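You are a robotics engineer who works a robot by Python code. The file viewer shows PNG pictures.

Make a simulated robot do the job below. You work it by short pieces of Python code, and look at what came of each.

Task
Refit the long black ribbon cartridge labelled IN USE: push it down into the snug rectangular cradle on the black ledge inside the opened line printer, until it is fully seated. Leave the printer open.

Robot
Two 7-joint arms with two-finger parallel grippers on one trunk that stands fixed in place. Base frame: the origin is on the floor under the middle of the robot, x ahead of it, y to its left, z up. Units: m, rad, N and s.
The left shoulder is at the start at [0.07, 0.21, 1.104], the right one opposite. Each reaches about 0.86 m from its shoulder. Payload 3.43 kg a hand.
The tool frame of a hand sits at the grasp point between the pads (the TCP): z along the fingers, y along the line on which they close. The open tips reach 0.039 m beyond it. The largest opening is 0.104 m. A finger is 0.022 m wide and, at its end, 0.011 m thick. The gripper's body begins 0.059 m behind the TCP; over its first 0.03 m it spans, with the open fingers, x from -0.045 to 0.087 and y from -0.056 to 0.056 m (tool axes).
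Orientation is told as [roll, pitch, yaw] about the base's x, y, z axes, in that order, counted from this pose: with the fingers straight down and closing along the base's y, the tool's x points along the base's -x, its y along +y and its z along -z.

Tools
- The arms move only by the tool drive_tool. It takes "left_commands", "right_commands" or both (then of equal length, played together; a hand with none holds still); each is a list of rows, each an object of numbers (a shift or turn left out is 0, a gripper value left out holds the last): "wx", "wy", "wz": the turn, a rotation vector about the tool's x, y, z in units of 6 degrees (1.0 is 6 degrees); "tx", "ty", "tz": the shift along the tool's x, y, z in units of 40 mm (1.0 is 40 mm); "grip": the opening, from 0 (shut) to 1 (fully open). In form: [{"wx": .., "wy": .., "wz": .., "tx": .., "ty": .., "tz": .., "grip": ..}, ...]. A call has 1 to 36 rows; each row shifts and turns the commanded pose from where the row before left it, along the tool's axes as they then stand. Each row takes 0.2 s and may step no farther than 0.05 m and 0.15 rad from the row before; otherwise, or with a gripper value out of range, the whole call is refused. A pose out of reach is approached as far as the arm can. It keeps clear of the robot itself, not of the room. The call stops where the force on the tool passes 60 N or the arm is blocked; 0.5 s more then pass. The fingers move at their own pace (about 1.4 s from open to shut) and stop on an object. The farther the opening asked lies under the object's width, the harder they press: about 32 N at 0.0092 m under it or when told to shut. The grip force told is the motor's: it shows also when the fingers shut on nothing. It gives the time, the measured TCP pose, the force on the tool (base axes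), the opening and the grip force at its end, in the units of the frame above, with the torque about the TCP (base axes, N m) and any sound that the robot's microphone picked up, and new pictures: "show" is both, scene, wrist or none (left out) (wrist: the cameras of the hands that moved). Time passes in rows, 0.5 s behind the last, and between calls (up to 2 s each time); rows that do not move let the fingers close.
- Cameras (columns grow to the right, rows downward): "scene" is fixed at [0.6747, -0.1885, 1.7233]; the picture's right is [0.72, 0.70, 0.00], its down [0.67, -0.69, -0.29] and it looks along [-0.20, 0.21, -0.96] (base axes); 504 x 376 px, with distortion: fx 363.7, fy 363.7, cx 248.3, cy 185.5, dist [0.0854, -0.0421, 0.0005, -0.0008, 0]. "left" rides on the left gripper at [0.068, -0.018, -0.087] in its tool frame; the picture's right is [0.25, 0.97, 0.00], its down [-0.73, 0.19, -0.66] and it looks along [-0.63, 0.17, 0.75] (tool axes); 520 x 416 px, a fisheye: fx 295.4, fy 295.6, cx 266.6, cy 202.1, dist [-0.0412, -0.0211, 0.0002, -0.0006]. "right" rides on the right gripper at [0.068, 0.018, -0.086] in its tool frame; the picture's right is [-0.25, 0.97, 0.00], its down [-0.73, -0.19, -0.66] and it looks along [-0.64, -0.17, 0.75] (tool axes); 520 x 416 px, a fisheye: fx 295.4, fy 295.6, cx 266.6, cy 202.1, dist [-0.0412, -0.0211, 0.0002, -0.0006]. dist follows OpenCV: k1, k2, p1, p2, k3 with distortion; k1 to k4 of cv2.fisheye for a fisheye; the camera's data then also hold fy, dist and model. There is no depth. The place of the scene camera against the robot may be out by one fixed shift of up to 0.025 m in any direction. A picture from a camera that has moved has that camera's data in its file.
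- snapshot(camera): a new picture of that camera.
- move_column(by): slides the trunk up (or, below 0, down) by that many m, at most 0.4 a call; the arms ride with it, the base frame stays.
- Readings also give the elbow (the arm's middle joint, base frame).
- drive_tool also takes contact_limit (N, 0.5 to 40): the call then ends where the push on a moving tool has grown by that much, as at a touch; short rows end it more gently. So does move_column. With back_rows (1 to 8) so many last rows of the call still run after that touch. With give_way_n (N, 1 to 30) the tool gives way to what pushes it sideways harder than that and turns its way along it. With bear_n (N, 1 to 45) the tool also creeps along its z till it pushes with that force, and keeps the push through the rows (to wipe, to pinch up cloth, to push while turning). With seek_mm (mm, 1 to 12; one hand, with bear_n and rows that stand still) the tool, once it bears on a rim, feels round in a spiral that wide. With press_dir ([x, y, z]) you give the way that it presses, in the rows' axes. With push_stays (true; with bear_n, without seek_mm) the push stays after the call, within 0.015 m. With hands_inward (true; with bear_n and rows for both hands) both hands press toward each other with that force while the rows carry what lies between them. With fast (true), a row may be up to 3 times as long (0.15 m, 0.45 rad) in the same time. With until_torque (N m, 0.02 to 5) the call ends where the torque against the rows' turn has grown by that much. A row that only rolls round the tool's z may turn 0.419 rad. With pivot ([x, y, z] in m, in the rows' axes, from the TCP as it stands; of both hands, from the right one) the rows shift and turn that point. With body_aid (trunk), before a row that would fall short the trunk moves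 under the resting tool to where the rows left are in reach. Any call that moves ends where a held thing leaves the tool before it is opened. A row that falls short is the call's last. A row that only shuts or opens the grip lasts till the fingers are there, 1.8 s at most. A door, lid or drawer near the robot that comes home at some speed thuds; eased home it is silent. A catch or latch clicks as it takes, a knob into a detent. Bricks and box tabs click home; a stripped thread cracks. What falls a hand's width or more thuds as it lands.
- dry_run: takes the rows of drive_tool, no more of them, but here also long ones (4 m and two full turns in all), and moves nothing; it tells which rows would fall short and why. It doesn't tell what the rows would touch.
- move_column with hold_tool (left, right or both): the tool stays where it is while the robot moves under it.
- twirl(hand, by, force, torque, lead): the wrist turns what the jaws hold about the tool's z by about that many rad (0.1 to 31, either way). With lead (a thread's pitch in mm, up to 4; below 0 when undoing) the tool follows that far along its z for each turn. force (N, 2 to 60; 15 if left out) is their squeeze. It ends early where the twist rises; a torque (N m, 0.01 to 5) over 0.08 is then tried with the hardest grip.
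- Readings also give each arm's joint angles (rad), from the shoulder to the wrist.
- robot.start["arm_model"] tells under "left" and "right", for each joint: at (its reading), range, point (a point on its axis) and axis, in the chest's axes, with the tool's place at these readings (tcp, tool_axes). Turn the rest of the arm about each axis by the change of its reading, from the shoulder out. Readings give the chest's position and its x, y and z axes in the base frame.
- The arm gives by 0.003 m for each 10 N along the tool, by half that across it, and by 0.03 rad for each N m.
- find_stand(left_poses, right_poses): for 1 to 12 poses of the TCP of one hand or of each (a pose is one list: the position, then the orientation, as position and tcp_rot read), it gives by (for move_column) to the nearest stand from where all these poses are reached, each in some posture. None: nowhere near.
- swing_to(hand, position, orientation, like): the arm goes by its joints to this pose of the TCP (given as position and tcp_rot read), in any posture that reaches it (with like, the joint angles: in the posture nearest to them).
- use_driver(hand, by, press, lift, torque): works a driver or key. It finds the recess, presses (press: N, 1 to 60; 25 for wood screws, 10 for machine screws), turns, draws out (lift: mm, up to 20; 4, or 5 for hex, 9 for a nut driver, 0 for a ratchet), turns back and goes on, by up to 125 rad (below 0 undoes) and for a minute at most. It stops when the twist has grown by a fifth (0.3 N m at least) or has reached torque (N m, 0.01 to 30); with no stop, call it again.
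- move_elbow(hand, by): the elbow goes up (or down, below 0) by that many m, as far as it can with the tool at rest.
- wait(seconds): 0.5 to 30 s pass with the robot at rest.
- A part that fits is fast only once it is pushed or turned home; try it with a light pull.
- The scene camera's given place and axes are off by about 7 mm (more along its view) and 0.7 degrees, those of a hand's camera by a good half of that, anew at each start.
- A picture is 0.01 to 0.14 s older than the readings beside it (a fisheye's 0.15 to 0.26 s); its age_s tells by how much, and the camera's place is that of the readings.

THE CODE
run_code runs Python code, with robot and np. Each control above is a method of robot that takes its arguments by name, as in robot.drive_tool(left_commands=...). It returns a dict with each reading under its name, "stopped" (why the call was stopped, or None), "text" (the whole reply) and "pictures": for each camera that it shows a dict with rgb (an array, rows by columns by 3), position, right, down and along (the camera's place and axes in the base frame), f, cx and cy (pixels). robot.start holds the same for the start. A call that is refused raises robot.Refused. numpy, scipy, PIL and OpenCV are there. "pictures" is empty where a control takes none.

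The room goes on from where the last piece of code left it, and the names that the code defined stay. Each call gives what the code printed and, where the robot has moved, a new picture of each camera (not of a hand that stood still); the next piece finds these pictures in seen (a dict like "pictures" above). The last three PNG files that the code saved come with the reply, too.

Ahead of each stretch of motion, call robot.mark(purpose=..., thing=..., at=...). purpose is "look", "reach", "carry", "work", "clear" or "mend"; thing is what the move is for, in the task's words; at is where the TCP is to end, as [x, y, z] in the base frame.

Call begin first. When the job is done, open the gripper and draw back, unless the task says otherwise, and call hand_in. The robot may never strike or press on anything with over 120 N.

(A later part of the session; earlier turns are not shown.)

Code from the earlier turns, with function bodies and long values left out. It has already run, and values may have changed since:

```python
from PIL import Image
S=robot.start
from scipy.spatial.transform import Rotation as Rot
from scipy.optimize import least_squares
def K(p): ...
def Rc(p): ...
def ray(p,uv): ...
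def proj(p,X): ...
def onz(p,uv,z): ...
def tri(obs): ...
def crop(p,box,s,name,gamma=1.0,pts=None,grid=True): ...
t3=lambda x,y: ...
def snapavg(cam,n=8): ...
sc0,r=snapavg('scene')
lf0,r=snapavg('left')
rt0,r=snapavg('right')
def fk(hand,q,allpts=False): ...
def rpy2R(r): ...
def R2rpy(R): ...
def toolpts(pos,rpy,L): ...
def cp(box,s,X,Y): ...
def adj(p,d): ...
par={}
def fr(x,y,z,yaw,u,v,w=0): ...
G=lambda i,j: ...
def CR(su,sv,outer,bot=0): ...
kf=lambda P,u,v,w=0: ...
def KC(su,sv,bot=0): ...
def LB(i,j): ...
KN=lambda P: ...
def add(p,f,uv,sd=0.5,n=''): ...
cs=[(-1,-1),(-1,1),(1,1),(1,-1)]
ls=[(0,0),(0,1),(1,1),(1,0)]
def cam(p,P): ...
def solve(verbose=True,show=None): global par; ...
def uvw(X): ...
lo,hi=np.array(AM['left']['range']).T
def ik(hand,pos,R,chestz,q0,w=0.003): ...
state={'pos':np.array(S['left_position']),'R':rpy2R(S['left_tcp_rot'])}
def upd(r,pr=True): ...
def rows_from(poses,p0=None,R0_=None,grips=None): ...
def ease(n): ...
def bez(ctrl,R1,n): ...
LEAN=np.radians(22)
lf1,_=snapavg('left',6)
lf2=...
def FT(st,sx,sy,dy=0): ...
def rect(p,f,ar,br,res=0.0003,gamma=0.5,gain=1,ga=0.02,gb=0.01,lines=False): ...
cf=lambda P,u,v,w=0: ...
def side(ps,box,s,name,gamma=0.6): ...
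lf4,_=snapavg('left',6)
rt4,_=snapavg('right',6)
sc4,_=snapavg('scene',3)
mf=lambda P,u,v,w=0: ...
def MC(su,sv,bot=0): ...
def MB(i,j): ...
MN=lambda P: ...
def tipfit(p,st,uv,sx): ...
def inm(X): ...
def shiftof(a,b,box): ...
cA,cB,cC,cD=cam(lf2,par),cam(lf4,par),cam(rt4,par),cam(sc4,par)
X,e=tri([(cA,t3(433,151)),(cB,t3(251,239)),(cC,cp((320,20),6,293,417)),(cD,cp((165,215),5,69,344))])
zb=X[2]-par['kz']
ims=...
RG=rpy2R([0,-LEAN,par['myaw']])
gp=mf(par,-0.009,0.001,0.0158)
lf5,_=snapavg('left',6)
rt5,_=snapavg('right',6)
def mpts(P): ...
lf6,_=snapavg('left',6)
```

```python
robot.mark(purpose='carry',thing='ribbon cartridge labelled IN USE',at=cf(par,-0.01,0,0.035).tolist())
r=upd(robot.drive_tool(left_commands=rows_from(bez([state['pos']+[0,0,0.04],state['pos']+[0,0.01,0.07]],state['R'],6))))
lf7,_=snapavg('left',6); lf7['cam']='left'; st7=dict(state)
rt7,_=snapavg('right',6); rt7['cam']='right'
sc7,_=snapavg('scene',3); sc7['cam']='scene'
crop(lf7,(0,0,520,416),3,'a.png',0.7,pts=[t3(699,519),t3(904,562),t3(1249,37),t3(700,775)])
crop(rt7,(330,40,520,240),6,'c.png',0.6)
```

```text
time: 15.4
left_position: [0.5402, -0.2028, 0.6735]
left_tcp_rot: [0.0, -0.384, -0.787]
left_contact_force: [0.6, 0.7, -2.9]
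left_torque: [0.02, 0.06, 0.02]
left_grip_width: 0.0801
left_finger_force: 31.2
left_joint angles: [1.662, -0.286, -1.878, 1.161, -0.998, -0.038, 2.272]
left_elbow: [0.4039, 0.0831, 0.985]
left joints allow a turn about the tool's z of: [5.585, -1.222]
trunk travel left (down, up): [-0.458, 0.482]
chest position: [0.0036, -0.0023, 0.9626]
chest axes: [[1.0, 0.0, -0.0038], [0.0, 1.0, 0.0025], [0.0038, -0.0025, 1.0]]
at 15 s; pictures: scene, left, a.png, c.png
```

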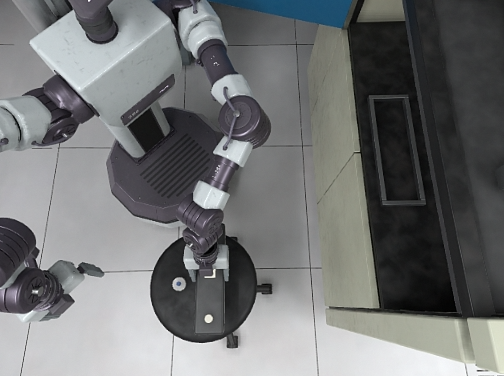

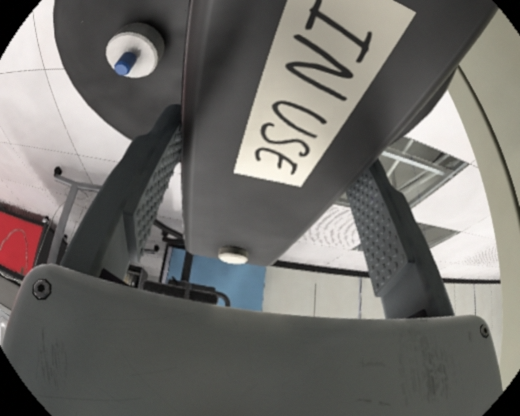

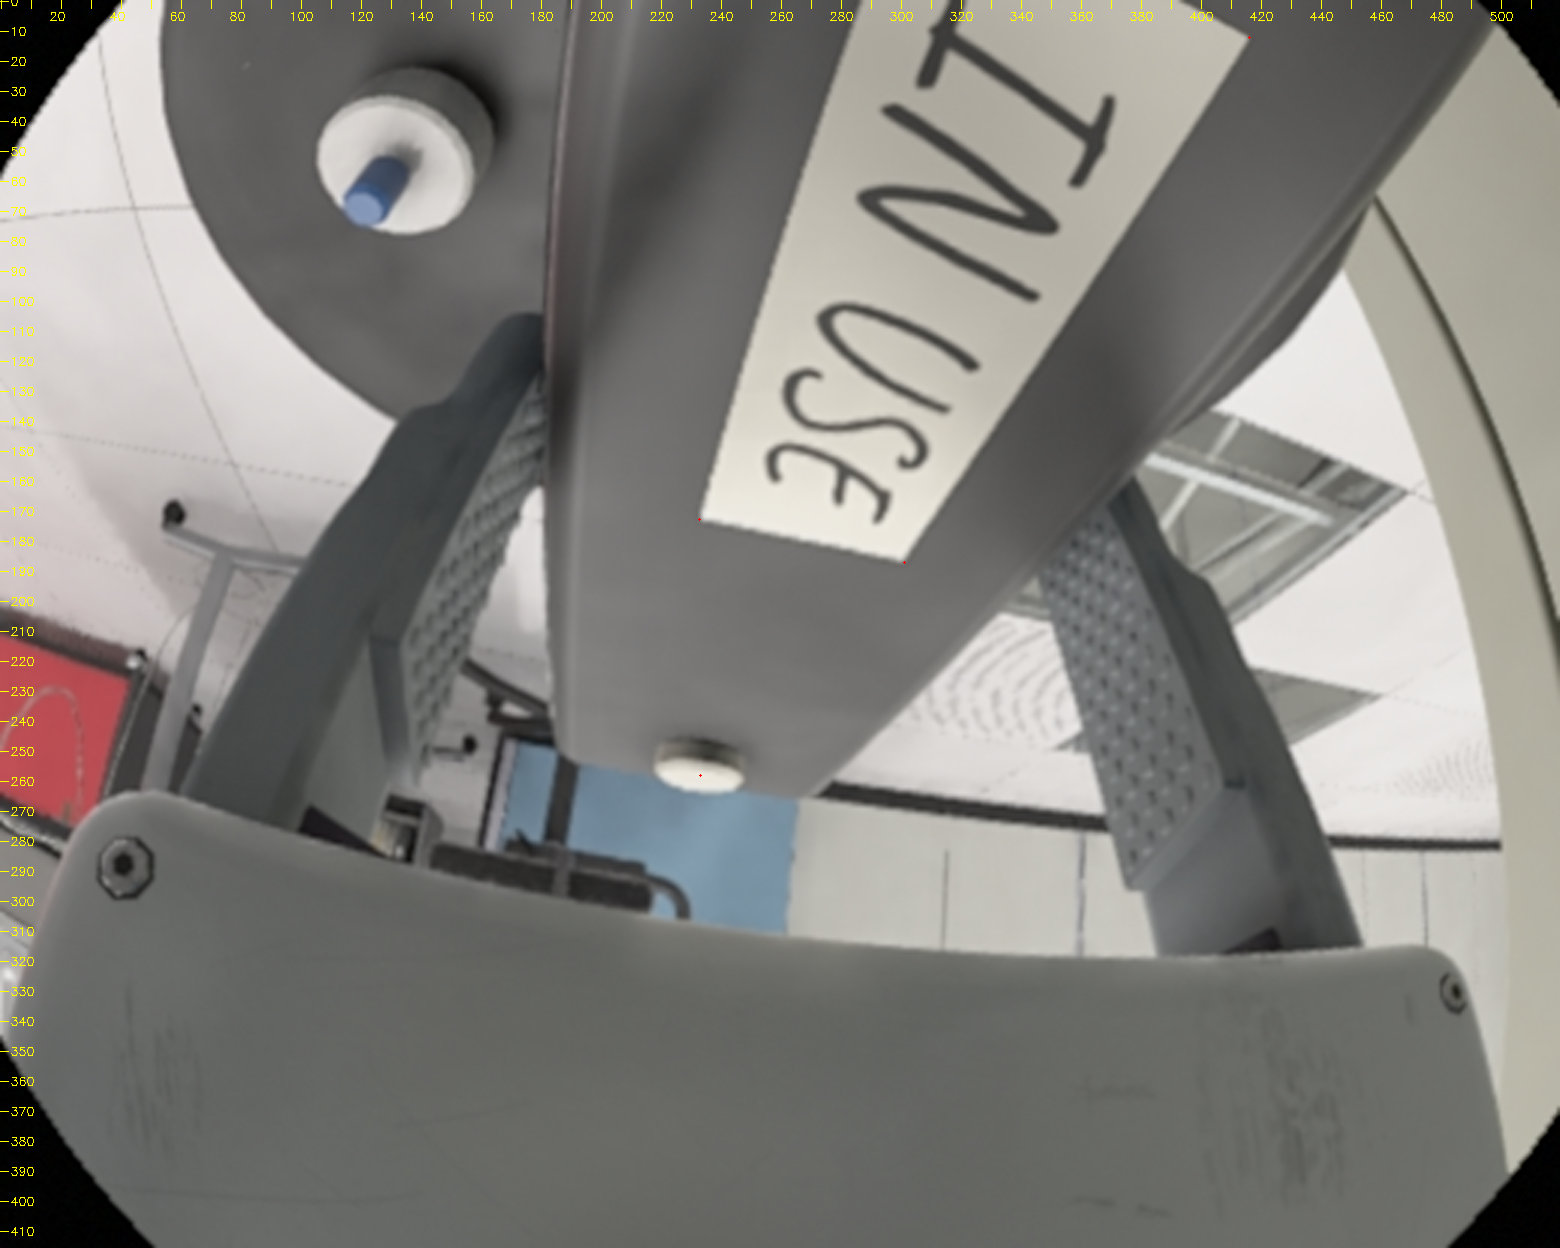

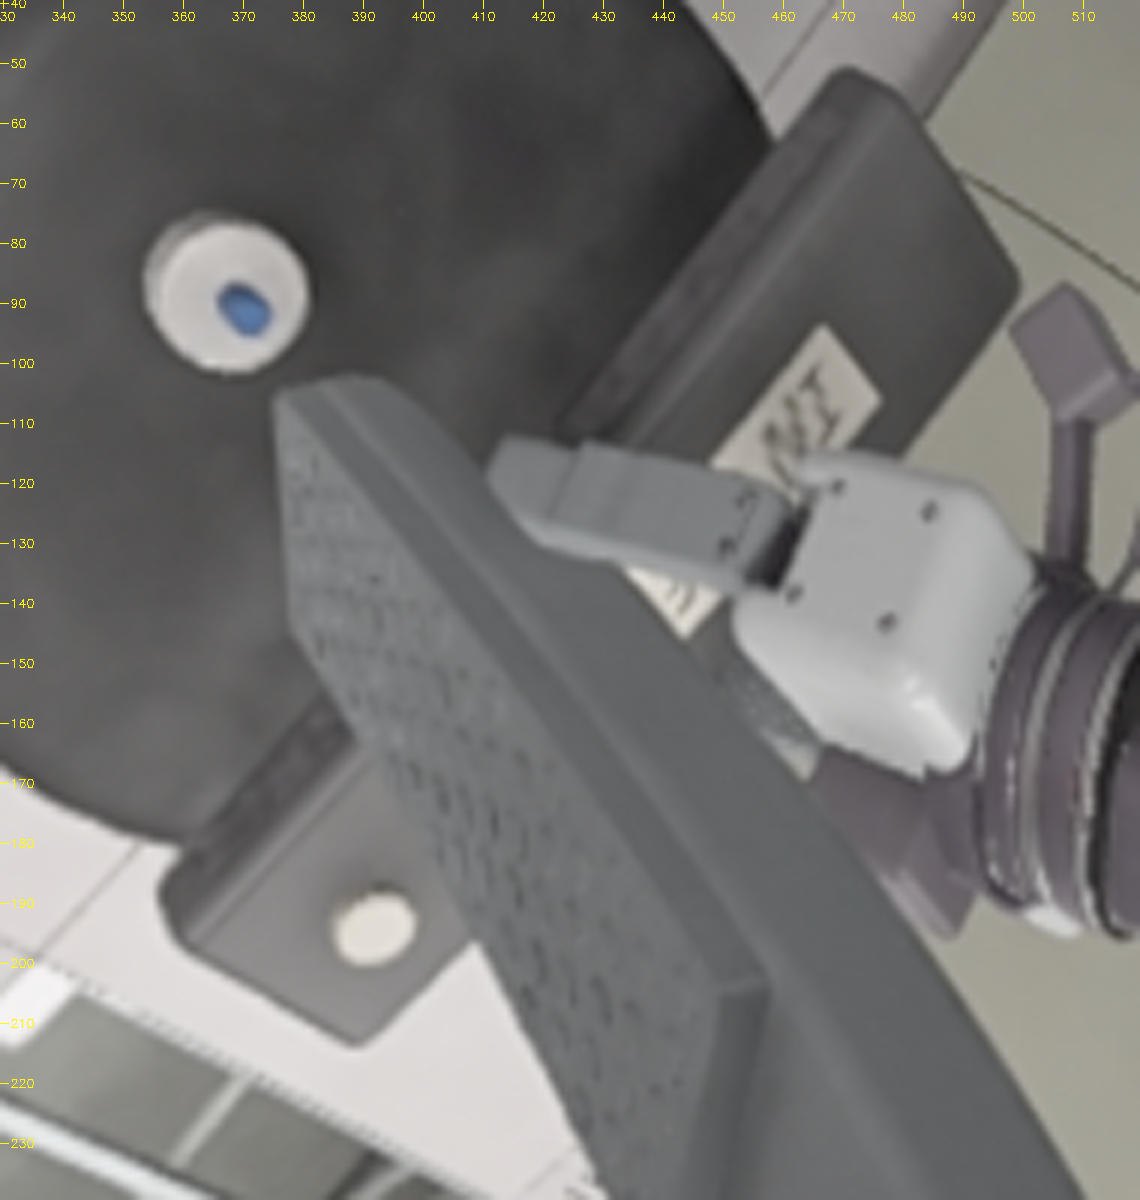

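```python
RP=rpy2R([0,-0.382,par['cyaw']])
end=cf(par,-0.01,-0.09,0.09)
rows=rows_from(bez([state['pos']+[0,0.04,0.15],cf(par,0.03,-0.3,0.12),end],RP,22))
d=robot.dry_run(left_commands=rows)['text']; print(d)
if 'every row' in d:
    r=upd(robot.drive_tool(left_commands=rows+[{}]))
    lf8,_=snapavg('left',8); lf8['cam']='left'; st8=dict(state)
    sc8,_=snapavg('scene',4); sc8['cam']='scene'
    def cpts(P): return np.array([CR(*c,o)(P) for c in cs for o in(0,1)]+[cf(P,u,s*(P['cW']/2+o*P['ct'])) for u in np.arange(-0.14,0.15,0.02) for s in(-1,1) for o in (0,1)])
    crop(lf8,(0,0,520,416),3,'a.png',0.6,pts=proj(cam(lf8,par),cpts(par)))
    crop(sc8,(330,70,450,220),8,'c.png',0.6)
    print(uvw(state['pos']))
```

```text
every row is in reach
time: 20.1
left_position: [0.5961, 0.3289, 0.8549]
left_tcp_rot: [0.003, -0.38, -0.787]
left_contact_force: [0.7, -0.2, -2.5]
left_torque: [0.0, 0.03, 0.01]
left_grip_width: 0.0801
left_finger_force: 31.3
left_joint angles: [2.112, 0.846, -1.986, 1.417, -1.229, 0.424, 1.422]
left_elbow: [0.294, 0.4578, 1.0842]
left joints allow a turn about the tool's z of: [4.538, -1.571]
the left forearm leant on something, up to 21 N
trunk travel left (down, up): [-0.458, 0.482]
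chest position: [0.0031, -0.0005, 0.9639]
chest axes: [[1.0, 0.0002, -0.0028], [-0.0002, 1.0, 0.0003], [0.0028, -0.0003, 1.0]]
stops so far: 1
stopped in row 21 (left hand): the arm was blocked (forearm on something outside); the commanded pose is now the measured one
[-0.0054 -0.1113  0.8549]
at 20 s; pictures: scene, left, a.png, c.png
```

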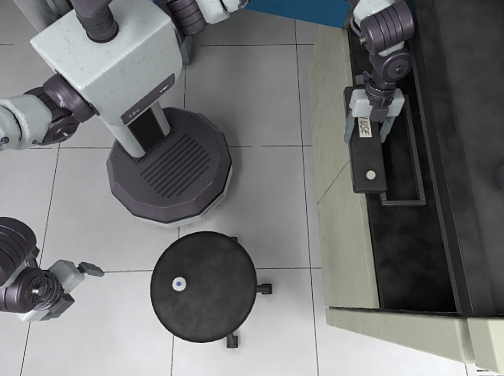

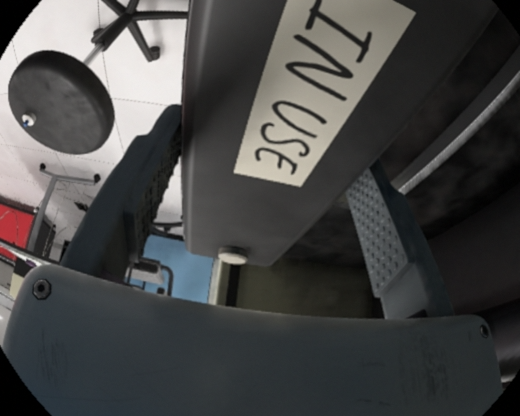

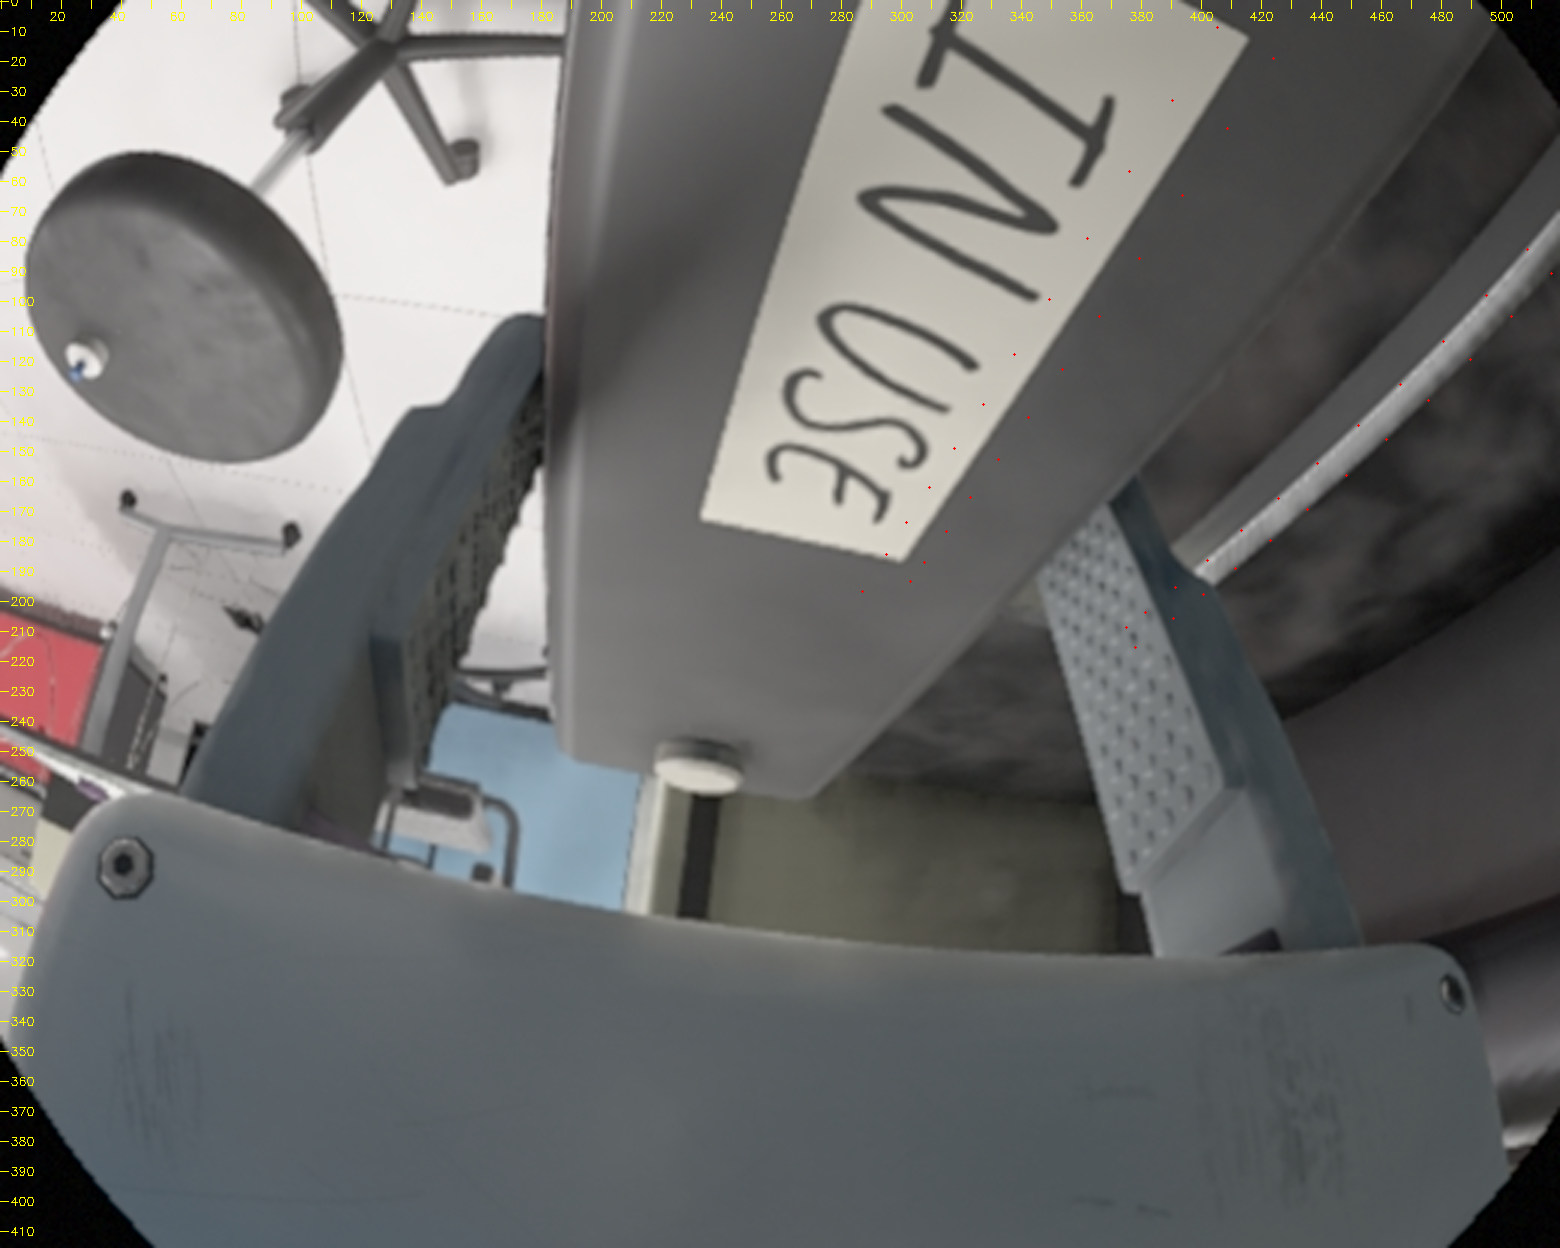

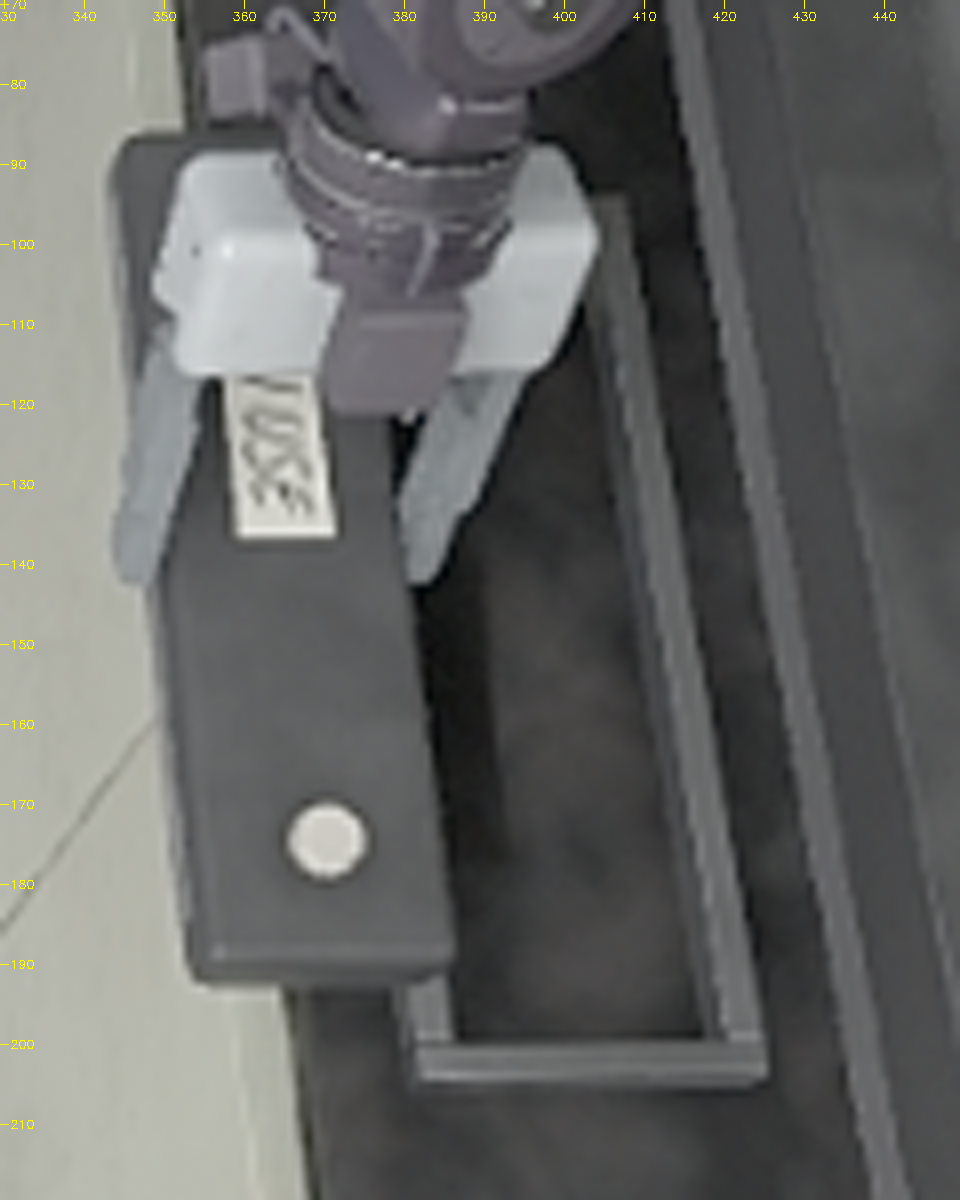

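```python
ims=[]
for p in (sc0,sc7,sc8):
    crop(p,(180,0,440,70),6,'/tmp/t.png',0.6); ims.append(np.array(Image.open('/tmp/t.png')))
Image.fromarray(np.vstack(ims)).save('a.png')
def armpts(r):
    T,A,pts=fk('left',np.array(r['left_joint angles']),True); return np.array(r['chest position'])+np.r_[pts,[T]]@np.array(r['chest axes'])
X=armpts(state['r']); print(uvw(X)); print(proj(cam(sc8,par),X))
print(uvw(armpts(S)))
scA=cam(sc8,par)
for z in (0.70,0.72,0.75,0.8,0.85): print(z,uvw(onz(scA,(343,28),z)),uvw(onz(scA,(207,0),z)))
```

```text
[[-0.2448 -0.6176  0.9642]
 [-0.2947 -0.5675  0.9642]
 [-0.3081 -0.4683  1.0006]
 [-0.3092 -0.2329  1.0858]
 [-0.1033 -0.1449  1.1093]
 [-0.0816 -0.1137  1.0438]
 [-0.061  -0.1135  0.9928]
 [-0.0068 -0.1129  0.8589]]
[[163.9196  24.4394]
 [185.0332   7.5847]
 [223.9163  -8.939 ]
 [329.4005 -43.0537]
 [384.3763  27.9923]
 [389.0478  58.4676]
 [381.6134  80.8872]
 [365.5928 129.6032]]
[[-0.2446 -0.6179  1.1044]
 [-0.2945 -0.5678  1.1045]
 [-0.2919 -0.4727  1.1523]
 [-0.2557 -0.2499  1.2607]
 [-0.0345 -0.2086  1.2533]
 [-0.0347 -0.1742  1.1858]
 [-0.0346 -0.1741  1.1308]
 [-0.0342 -0.1738  0.9863]]
0.7 [-0.4532 -0.0933  0.7   ] [-0.573  -0.5458  0.7   ]
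0.72 [-0.4362 -0.0998  0.72  ] [-0.5536 -0.5433  0.72  ]
0.75 [-0.4108 -0.1095  0.75  ] [-0.5246 -0.5396  0.75  ]
0.8 [-0.3683 -0.1256  0.8   ] [-0.4763 -0.5335  0.8   ]
0.85 [-0.3259 -0.1417  0.85  ] [-0.4279 -0.5273  0.85  ]
at 20 s; pictures: t.png, a.png
```

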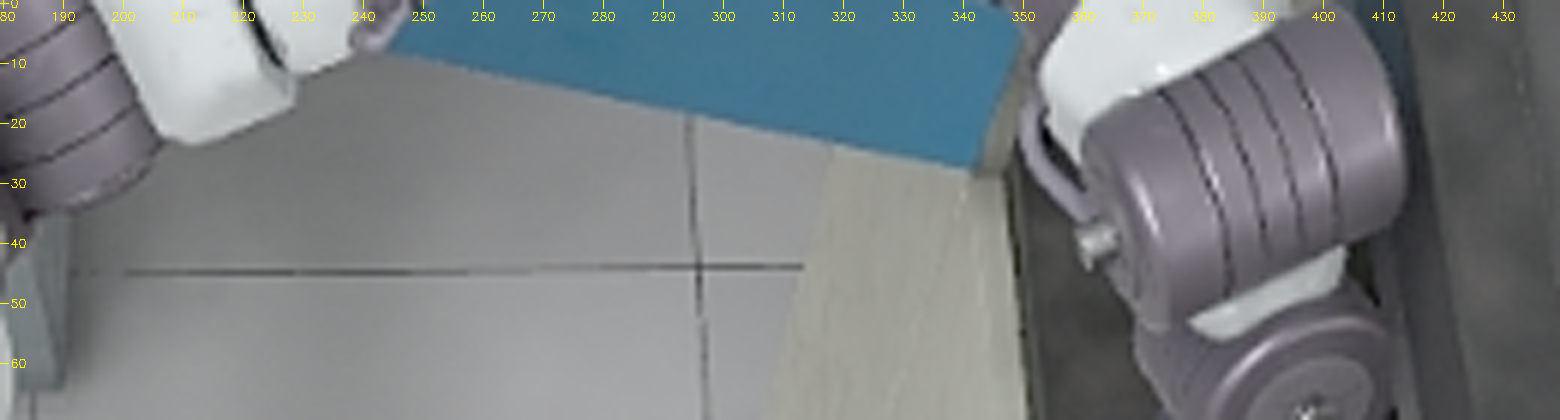

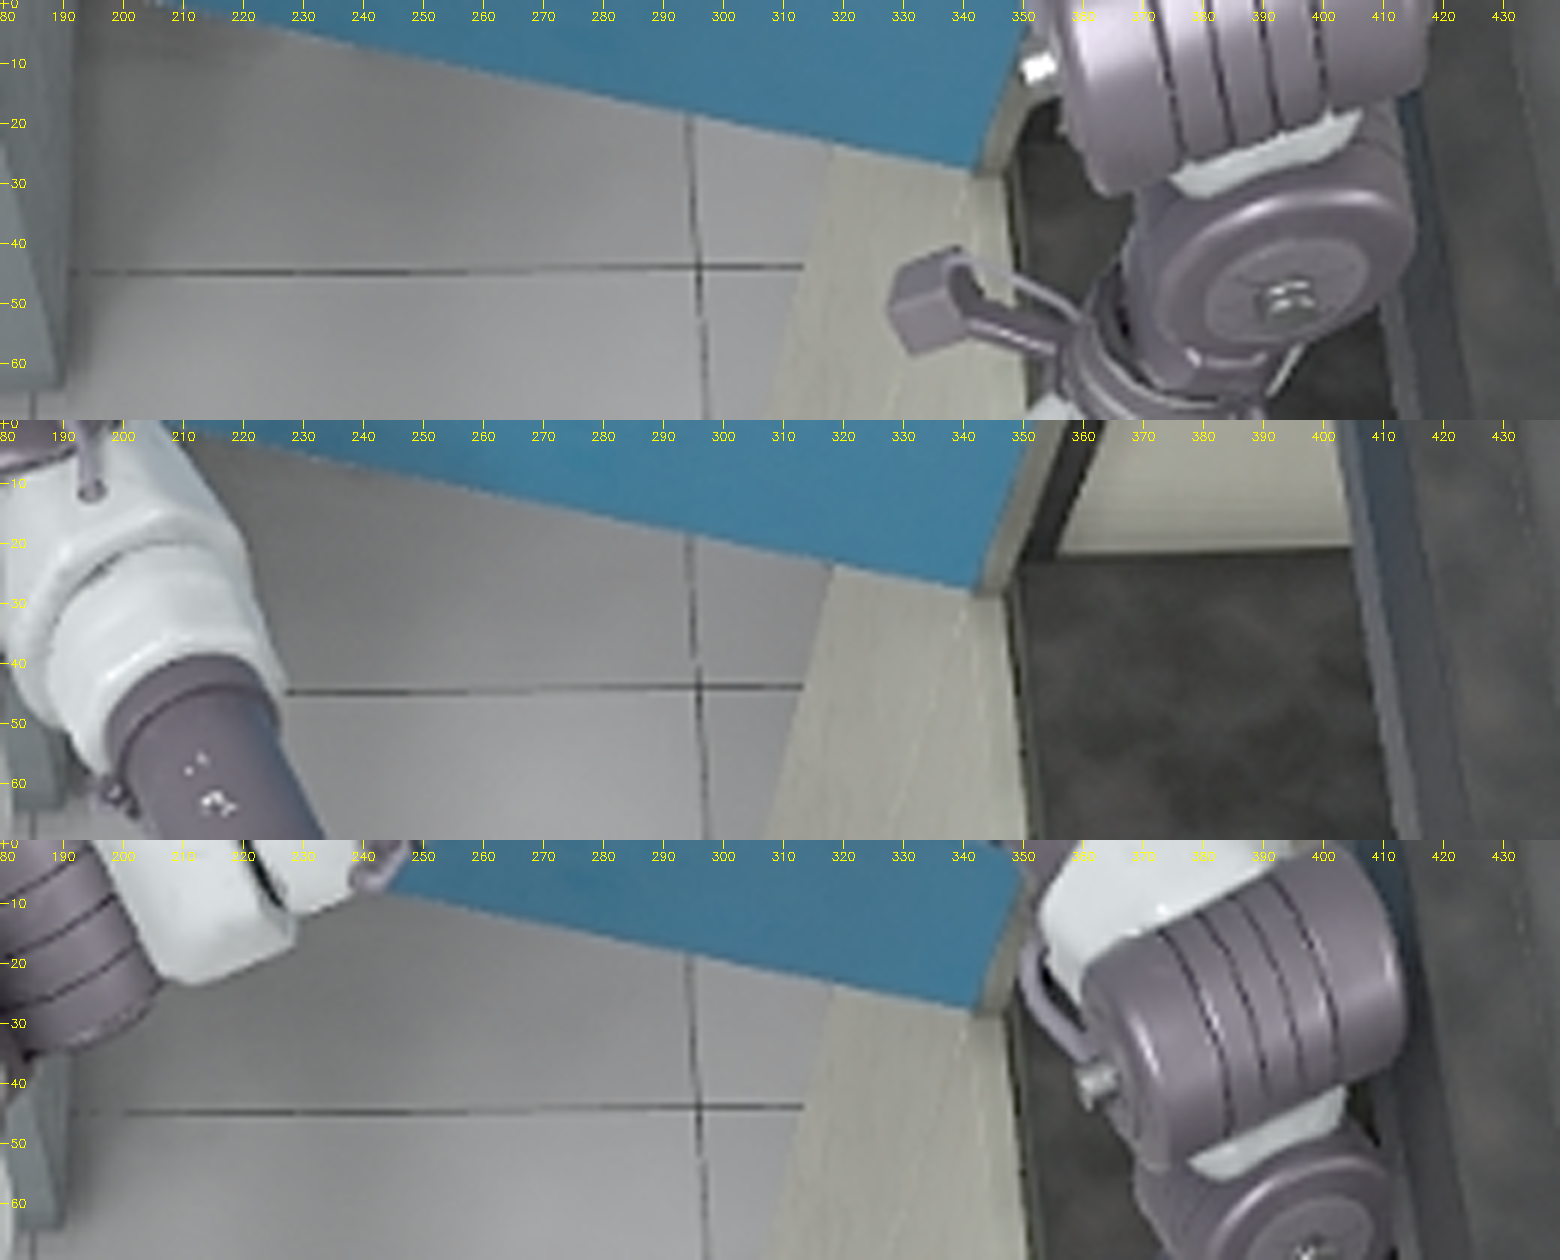

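```python
crop(sc7,(320,260,504,376),8,'a.png',0.5)
crop(sc7,(380,0,504,130),8,'b.png',0.5)
def onv(p,uv,v,ax=1):
    c=cam(p,par); o=uvw(c['position']); d=uvw(c['position']+ray(c,uv))-o; return o+d*(v-o[ax])/d[ax]
print('post foot',[onv(sc7,uv,0.7425,2) for uv in ((349,23),(355.5,22.5),(404,20.5))])
print('door top',onv(sc7,t3(1062,458),0.72,2),onv(sc7,t3(1082,458),0.72,2))
for v in (-0.095,-0.085,-0.075):
    print(v,[onv(sc7,uv,v) for uv in ((414,85),(419,85),(427,85))])
crop(lf8,(340,100,520,416),4,'c.png',0.45)
```

```text
post foot [array([-0.4354, -0.0866,  0.7425]), array([-0.4367, -0.0659,  0.7425]), array([-0.4393,  0.0868,  0.7425])]
door top [-0.0018 -0.1049  0.72  ] [-0.0015 -0.0857  0.72  ]
-0.095 [array([ 0.0134, -0.095 ,  1.0908]), array([ 0.0247, -0.095 ,  1.1083]), array([ 0.0415, -0.095 ,  1.1342])]
-0.085 [array([ 0.0013, -0.085 ,  1.0717]), array([ 0.013 , -0.085 ,  1.0897]), array([ 0.0303, -0.085 ,  1.1164])]
-0.075 [array([-0.0108, -0.075 ,  1.0525]), array([ 0.0012, -0.075 ,  1.0711]), array([ 0.019 , -0.075 ,  1.0986])]
at 20 s; pictures: a.png, b.png, c.png
```

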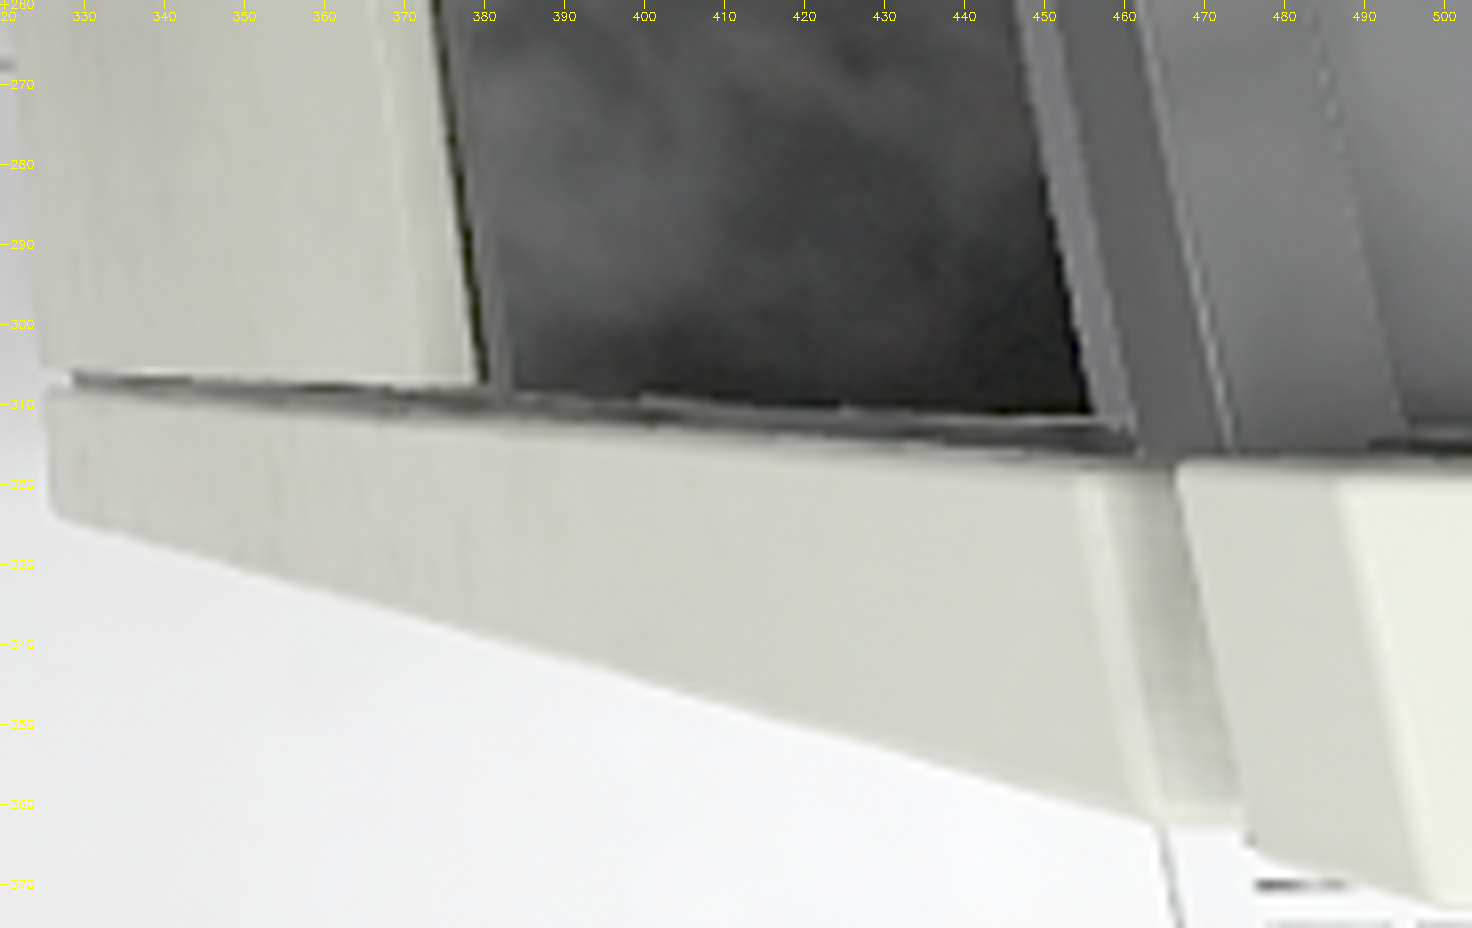

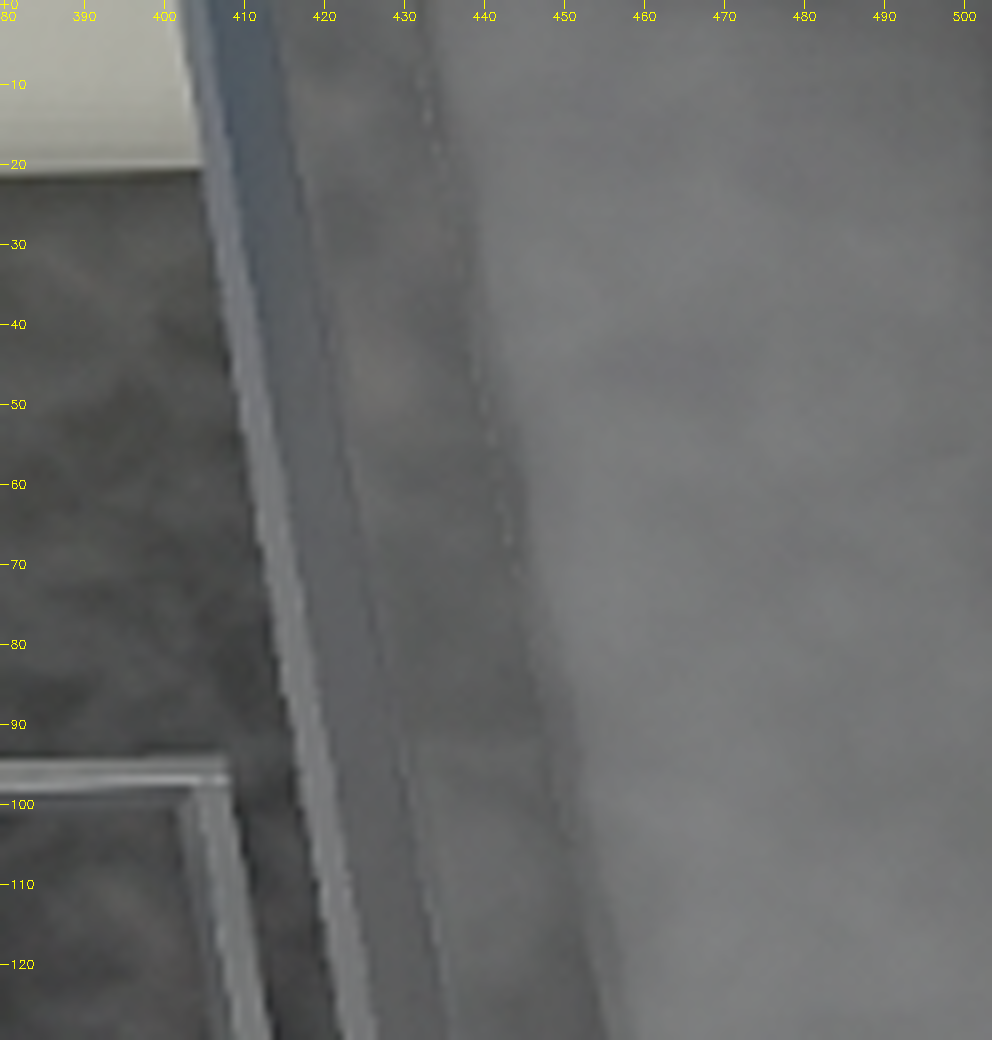

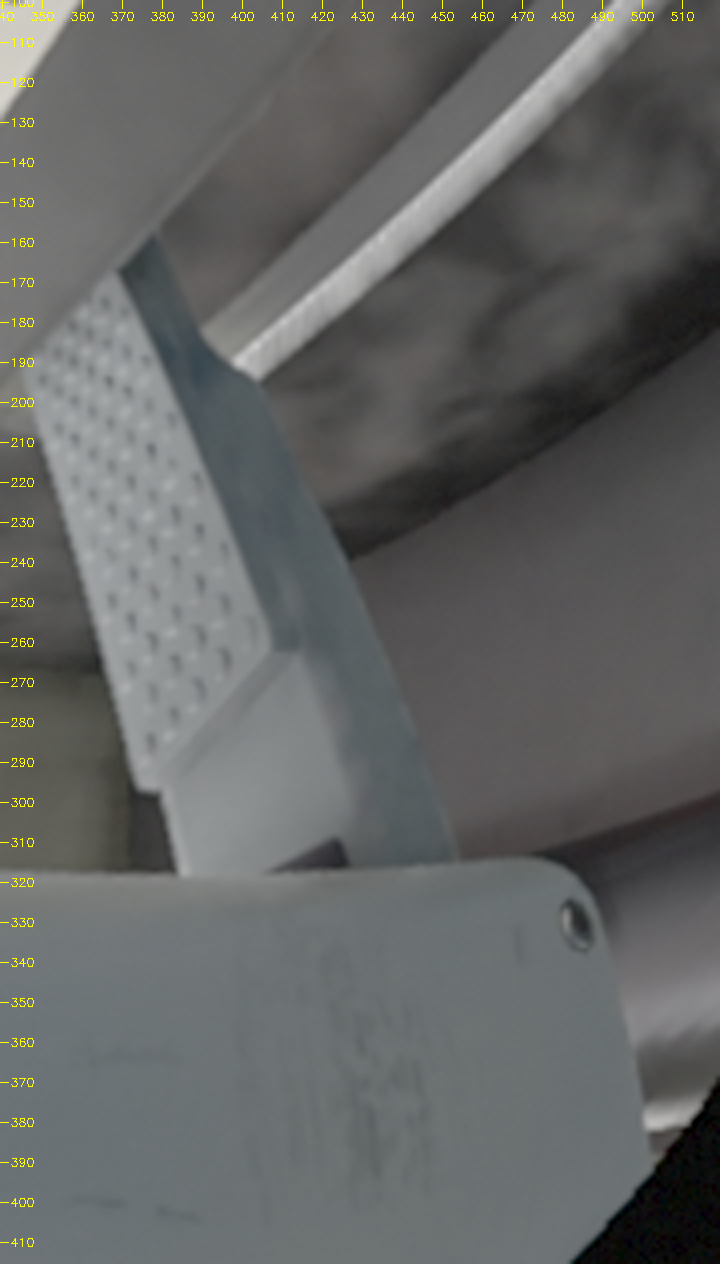

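```python
c0=cam(lf0,par); print(uvw(c0['position']))
for uv in ((519,180),(519,235),(519,290),(519,310),(519,335),(519,372),(505,400)):
    print(uv,[onv(lf0,uv,v) for v in (-0.08,0.0,0.06,0.17)])
print('lf8 back foot',onv(lf8,(440,234),0.7425,2),onv(lf8,(515,185),0.7425,2))
qc=np.array(state['r']['left_joint angles'])
def posture(pos,R,cz,q3,q0):
    ch=np.array([0.0031,-0.0009,cz]); CA=np.array(S['chest axes']).T
    def f(q):
        T,A=fk('left',q); return np.r_[(ch+CA@T+[0.002,0,-0.004]-pos),0.2*Rot.from_matrix((CA@A)@R.T).as_rotvec(),0.1*(q[2]-q3)]
    o=least_squares(f,np.clip(q0,lo+1e-3,hi-1e-3),bounds=(lo,hi)); T,A,pts=fk('left',o.x,True)
    return o.x,np.linalg.norm(o.fun),ch+pts@CA.T
rng=np.random.default_rng(0)
for cz in (0.75,0.85,0.963,1.05):
  for q3 in np.arange(-2.56,2.6,0.32):
    got=[]
    for k in range(5):
        q,e,pts=posture(cf(par,-0.01,0,0.05),RP,cz,q3,qc if k==0 else rng.uniform(lo,hi))
        if e<0.001 and not any(np.abs(q-g).max()<0.05 for g in got):
            got.append(q); print(cz,q.round(2),'elbow',uvw(pts[3]).round(3),'j5',uvw(pts[4]).round(3))
```

```text
[-0.0654 -0.2299  1.07  ]
(519, 180) [array([-0.1709, -0.08  ,  0.9604]), array([-0.2272,  0.    ,  0.902 ]), array([-0.2694,  0.06  ,  0.8581]), array([-0.3467,  0.17  ,  0.7778])]
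(519, 235) [array([-0.1448, -0.08  ,  0.9961]), array([-0.1872,  0.    ,  0.9568]), array([-0.219 ,  0.06  ,  0.9272]), array([-0.2773,  0.17  ,  0.8731])]
(519, 290) [array([-0.1281, -0.08  ,  1.0267]), array([-0.1616, -0.    ,  1.0036]), array([-0.1867,  0.06  ,  0.9863]), array([-0.2327,  0.17  ,  0.9546])]
(519, 310) [array([-0.1237, -0.08  ,  1.0373]), array([-0.1547,  0.    ,  1.0199]), array([-0.1781,  0.06  ,  1.0068]), array([-0.2208,  0.17  ,  0.9829])]
(519, 335) [array([-0.1191, -0.08  ,  1.0506]), array([-0.1478,  0.    ,  1.0403]), array([-0.1693,  0.06  ,  1.0326]), array([-0.2087,  0.17  ,  1.0184])]
(519, 372) [array([-0.1146, -0.08  ,  1.0713]), array([-0.1408,  0.    ,  1.072 ]), array([-0.1605,  0.06  ,  1.0725]), array([-0.1965,  0.17  ,  1.0735])]
(505, 400) [array([-0.1044, -0.08  ,  1.0825]), array([-0.1252,  0.    ,  1.0893]), array([-0.1407,  0.06  ,  1.0943]), array([-0.1693,  0.17  ,  1.1036])]
lf8 back foot [0.2121 0.2162 0.7425] [0.0452 0.2152 0.7425]
0.75 [ 1.93  0.42  0.32  0.12 -0.34 -1.89 -0.79] elbow [-0.197 -0.254  0.889] j5 [-0.124 -0.053  0.957]
0.85 [ 1.68  0.46  0.64  0.22 -1.06 -1.95 -0.2 ] elbow [-0.2   -0.229  0.909] j5 [-0.139 -0.016  0.946]
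0.963 [ 2.03  0.6  -2.56  0.85 -0.75  0.9   1.35] elbow [-0.228 -0.236  1.075] j5 [-0.091 -0.059  1.047]
0.963 [ 1.89  0.55 -2.24  0.53 -1.2   0.83  0.92] elbow [-0.194 -0.236  1.043] j5 [-0.073 -0.046  1.058]
0.963 [ 1.44  0.32 -0.    0.43  1.27 -1.97 -2.31] elbow [-0.133 -0.25   0.95 ] j5 [-0.031 -0.053  0.988]
0.963 [ 1.56  0.54  0.32  0.09 -1.3  -1.51 -0.03] elbow [-0.216 -0.221  0.987] j5 [-0.158 -0.004  0.974]
0.963 [ 1.62  0.3   0.32  0.13  1.31 -1.57 -2.41] elbow [-0.139 -0.251  1.009] j5 [-0.033 -0.052  1.019]
0.963 [ 1.46  0.47  0.64  0.27 -1.32 -1.79 -0.05] elbow [-0.201 -0.224  0.953] j5 [-0.148 -0.005  0.955]
0.963 [-1.13  2.54  0.64  0.82 -0.83  0.89  1.28] elbow [-0.225 -0.235  1.07 ] j5 [-0.088 -0.058  1.049]
1.05 [ 1.89  0.64 -2.56  0.91 -0.56  0.79  1.44] elbow [-0.231 -0.224  1.119] j5 [-0.099 -0.054  1.05 ]
1.05 [ 1.79  0.65 -2.24  0.76 -0.91  0.7   1.14] elbow [-0.225 -0.221  1.095] j5 [-0.088 -0.046  1.059]
1.05 [ 1.67  0.58 -1.92  0.46 -1.23  0.59  0.79] elbow [-0.193 -0.227  1.071] j5 [-0.082 -0.031  1.068]
1.05 [ 1.45  0.55  0.    0.06 -1.28 -1.12 -0.06] elbow [-0.211 -0.221  1.043] j5 [-0.161 -0.005  1.004]
1.05 [ 1.33  0.52  0.32  0.24 -1.3  -1.39 -0.06] elbow [-0.212 -0.224  1.007] j5 [-0.16  -0.006  0.983]
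1.05 [ 1.33  0.27  0.32  0.44  1.25 -1.67 -2.38] elbow [-0.128 -0.257  0.998] j5 [-0.033 -0.054  1.011]
1.05 [ 1.09  0.26  0.32  0.89  0.61 -1.9  -1.75] elbow [-0.142 -0.274  0.918] j5 [-0.065 -0.072  0.98 ]
1.05 [ 1.24  0.43  0.64  0.44 -1.25 -1.67 -0.17] elbow [-0.195 -0.235  0.971] j5 [-0.152 -0.014  0.963]
at 20 s; pictures: none, as the robot has not moved
```

```python
def line(v,z,u0=-0.435,u1=0.435): return np.array([cf(par,u,v,z-par['cz']) for u in np.linspace(u0,u1,90)])
crop(lf0,(420,220,520,416),6,'a.png',0.45,pts=proj(cam(lf0,par),np.r_[line(-0.087,1.075),line(0.216,0.7425)]))
crop(rt0,(440,130,520,330),6,'b.png',0.45,pts=proj(cam(rt0,par),np.r_[line(-0.087,1.075),line(-0.087,0.7425)]))
crop(lf1,(440,150,520,416),5,'c.png',0.45,pts=proj(cam(lf1,par),np.r_[line(-0.087,1.075),line(-0.087,0.7425)]))
```

```text
at 20 s; pictures: a.png, b.png, c.png
```

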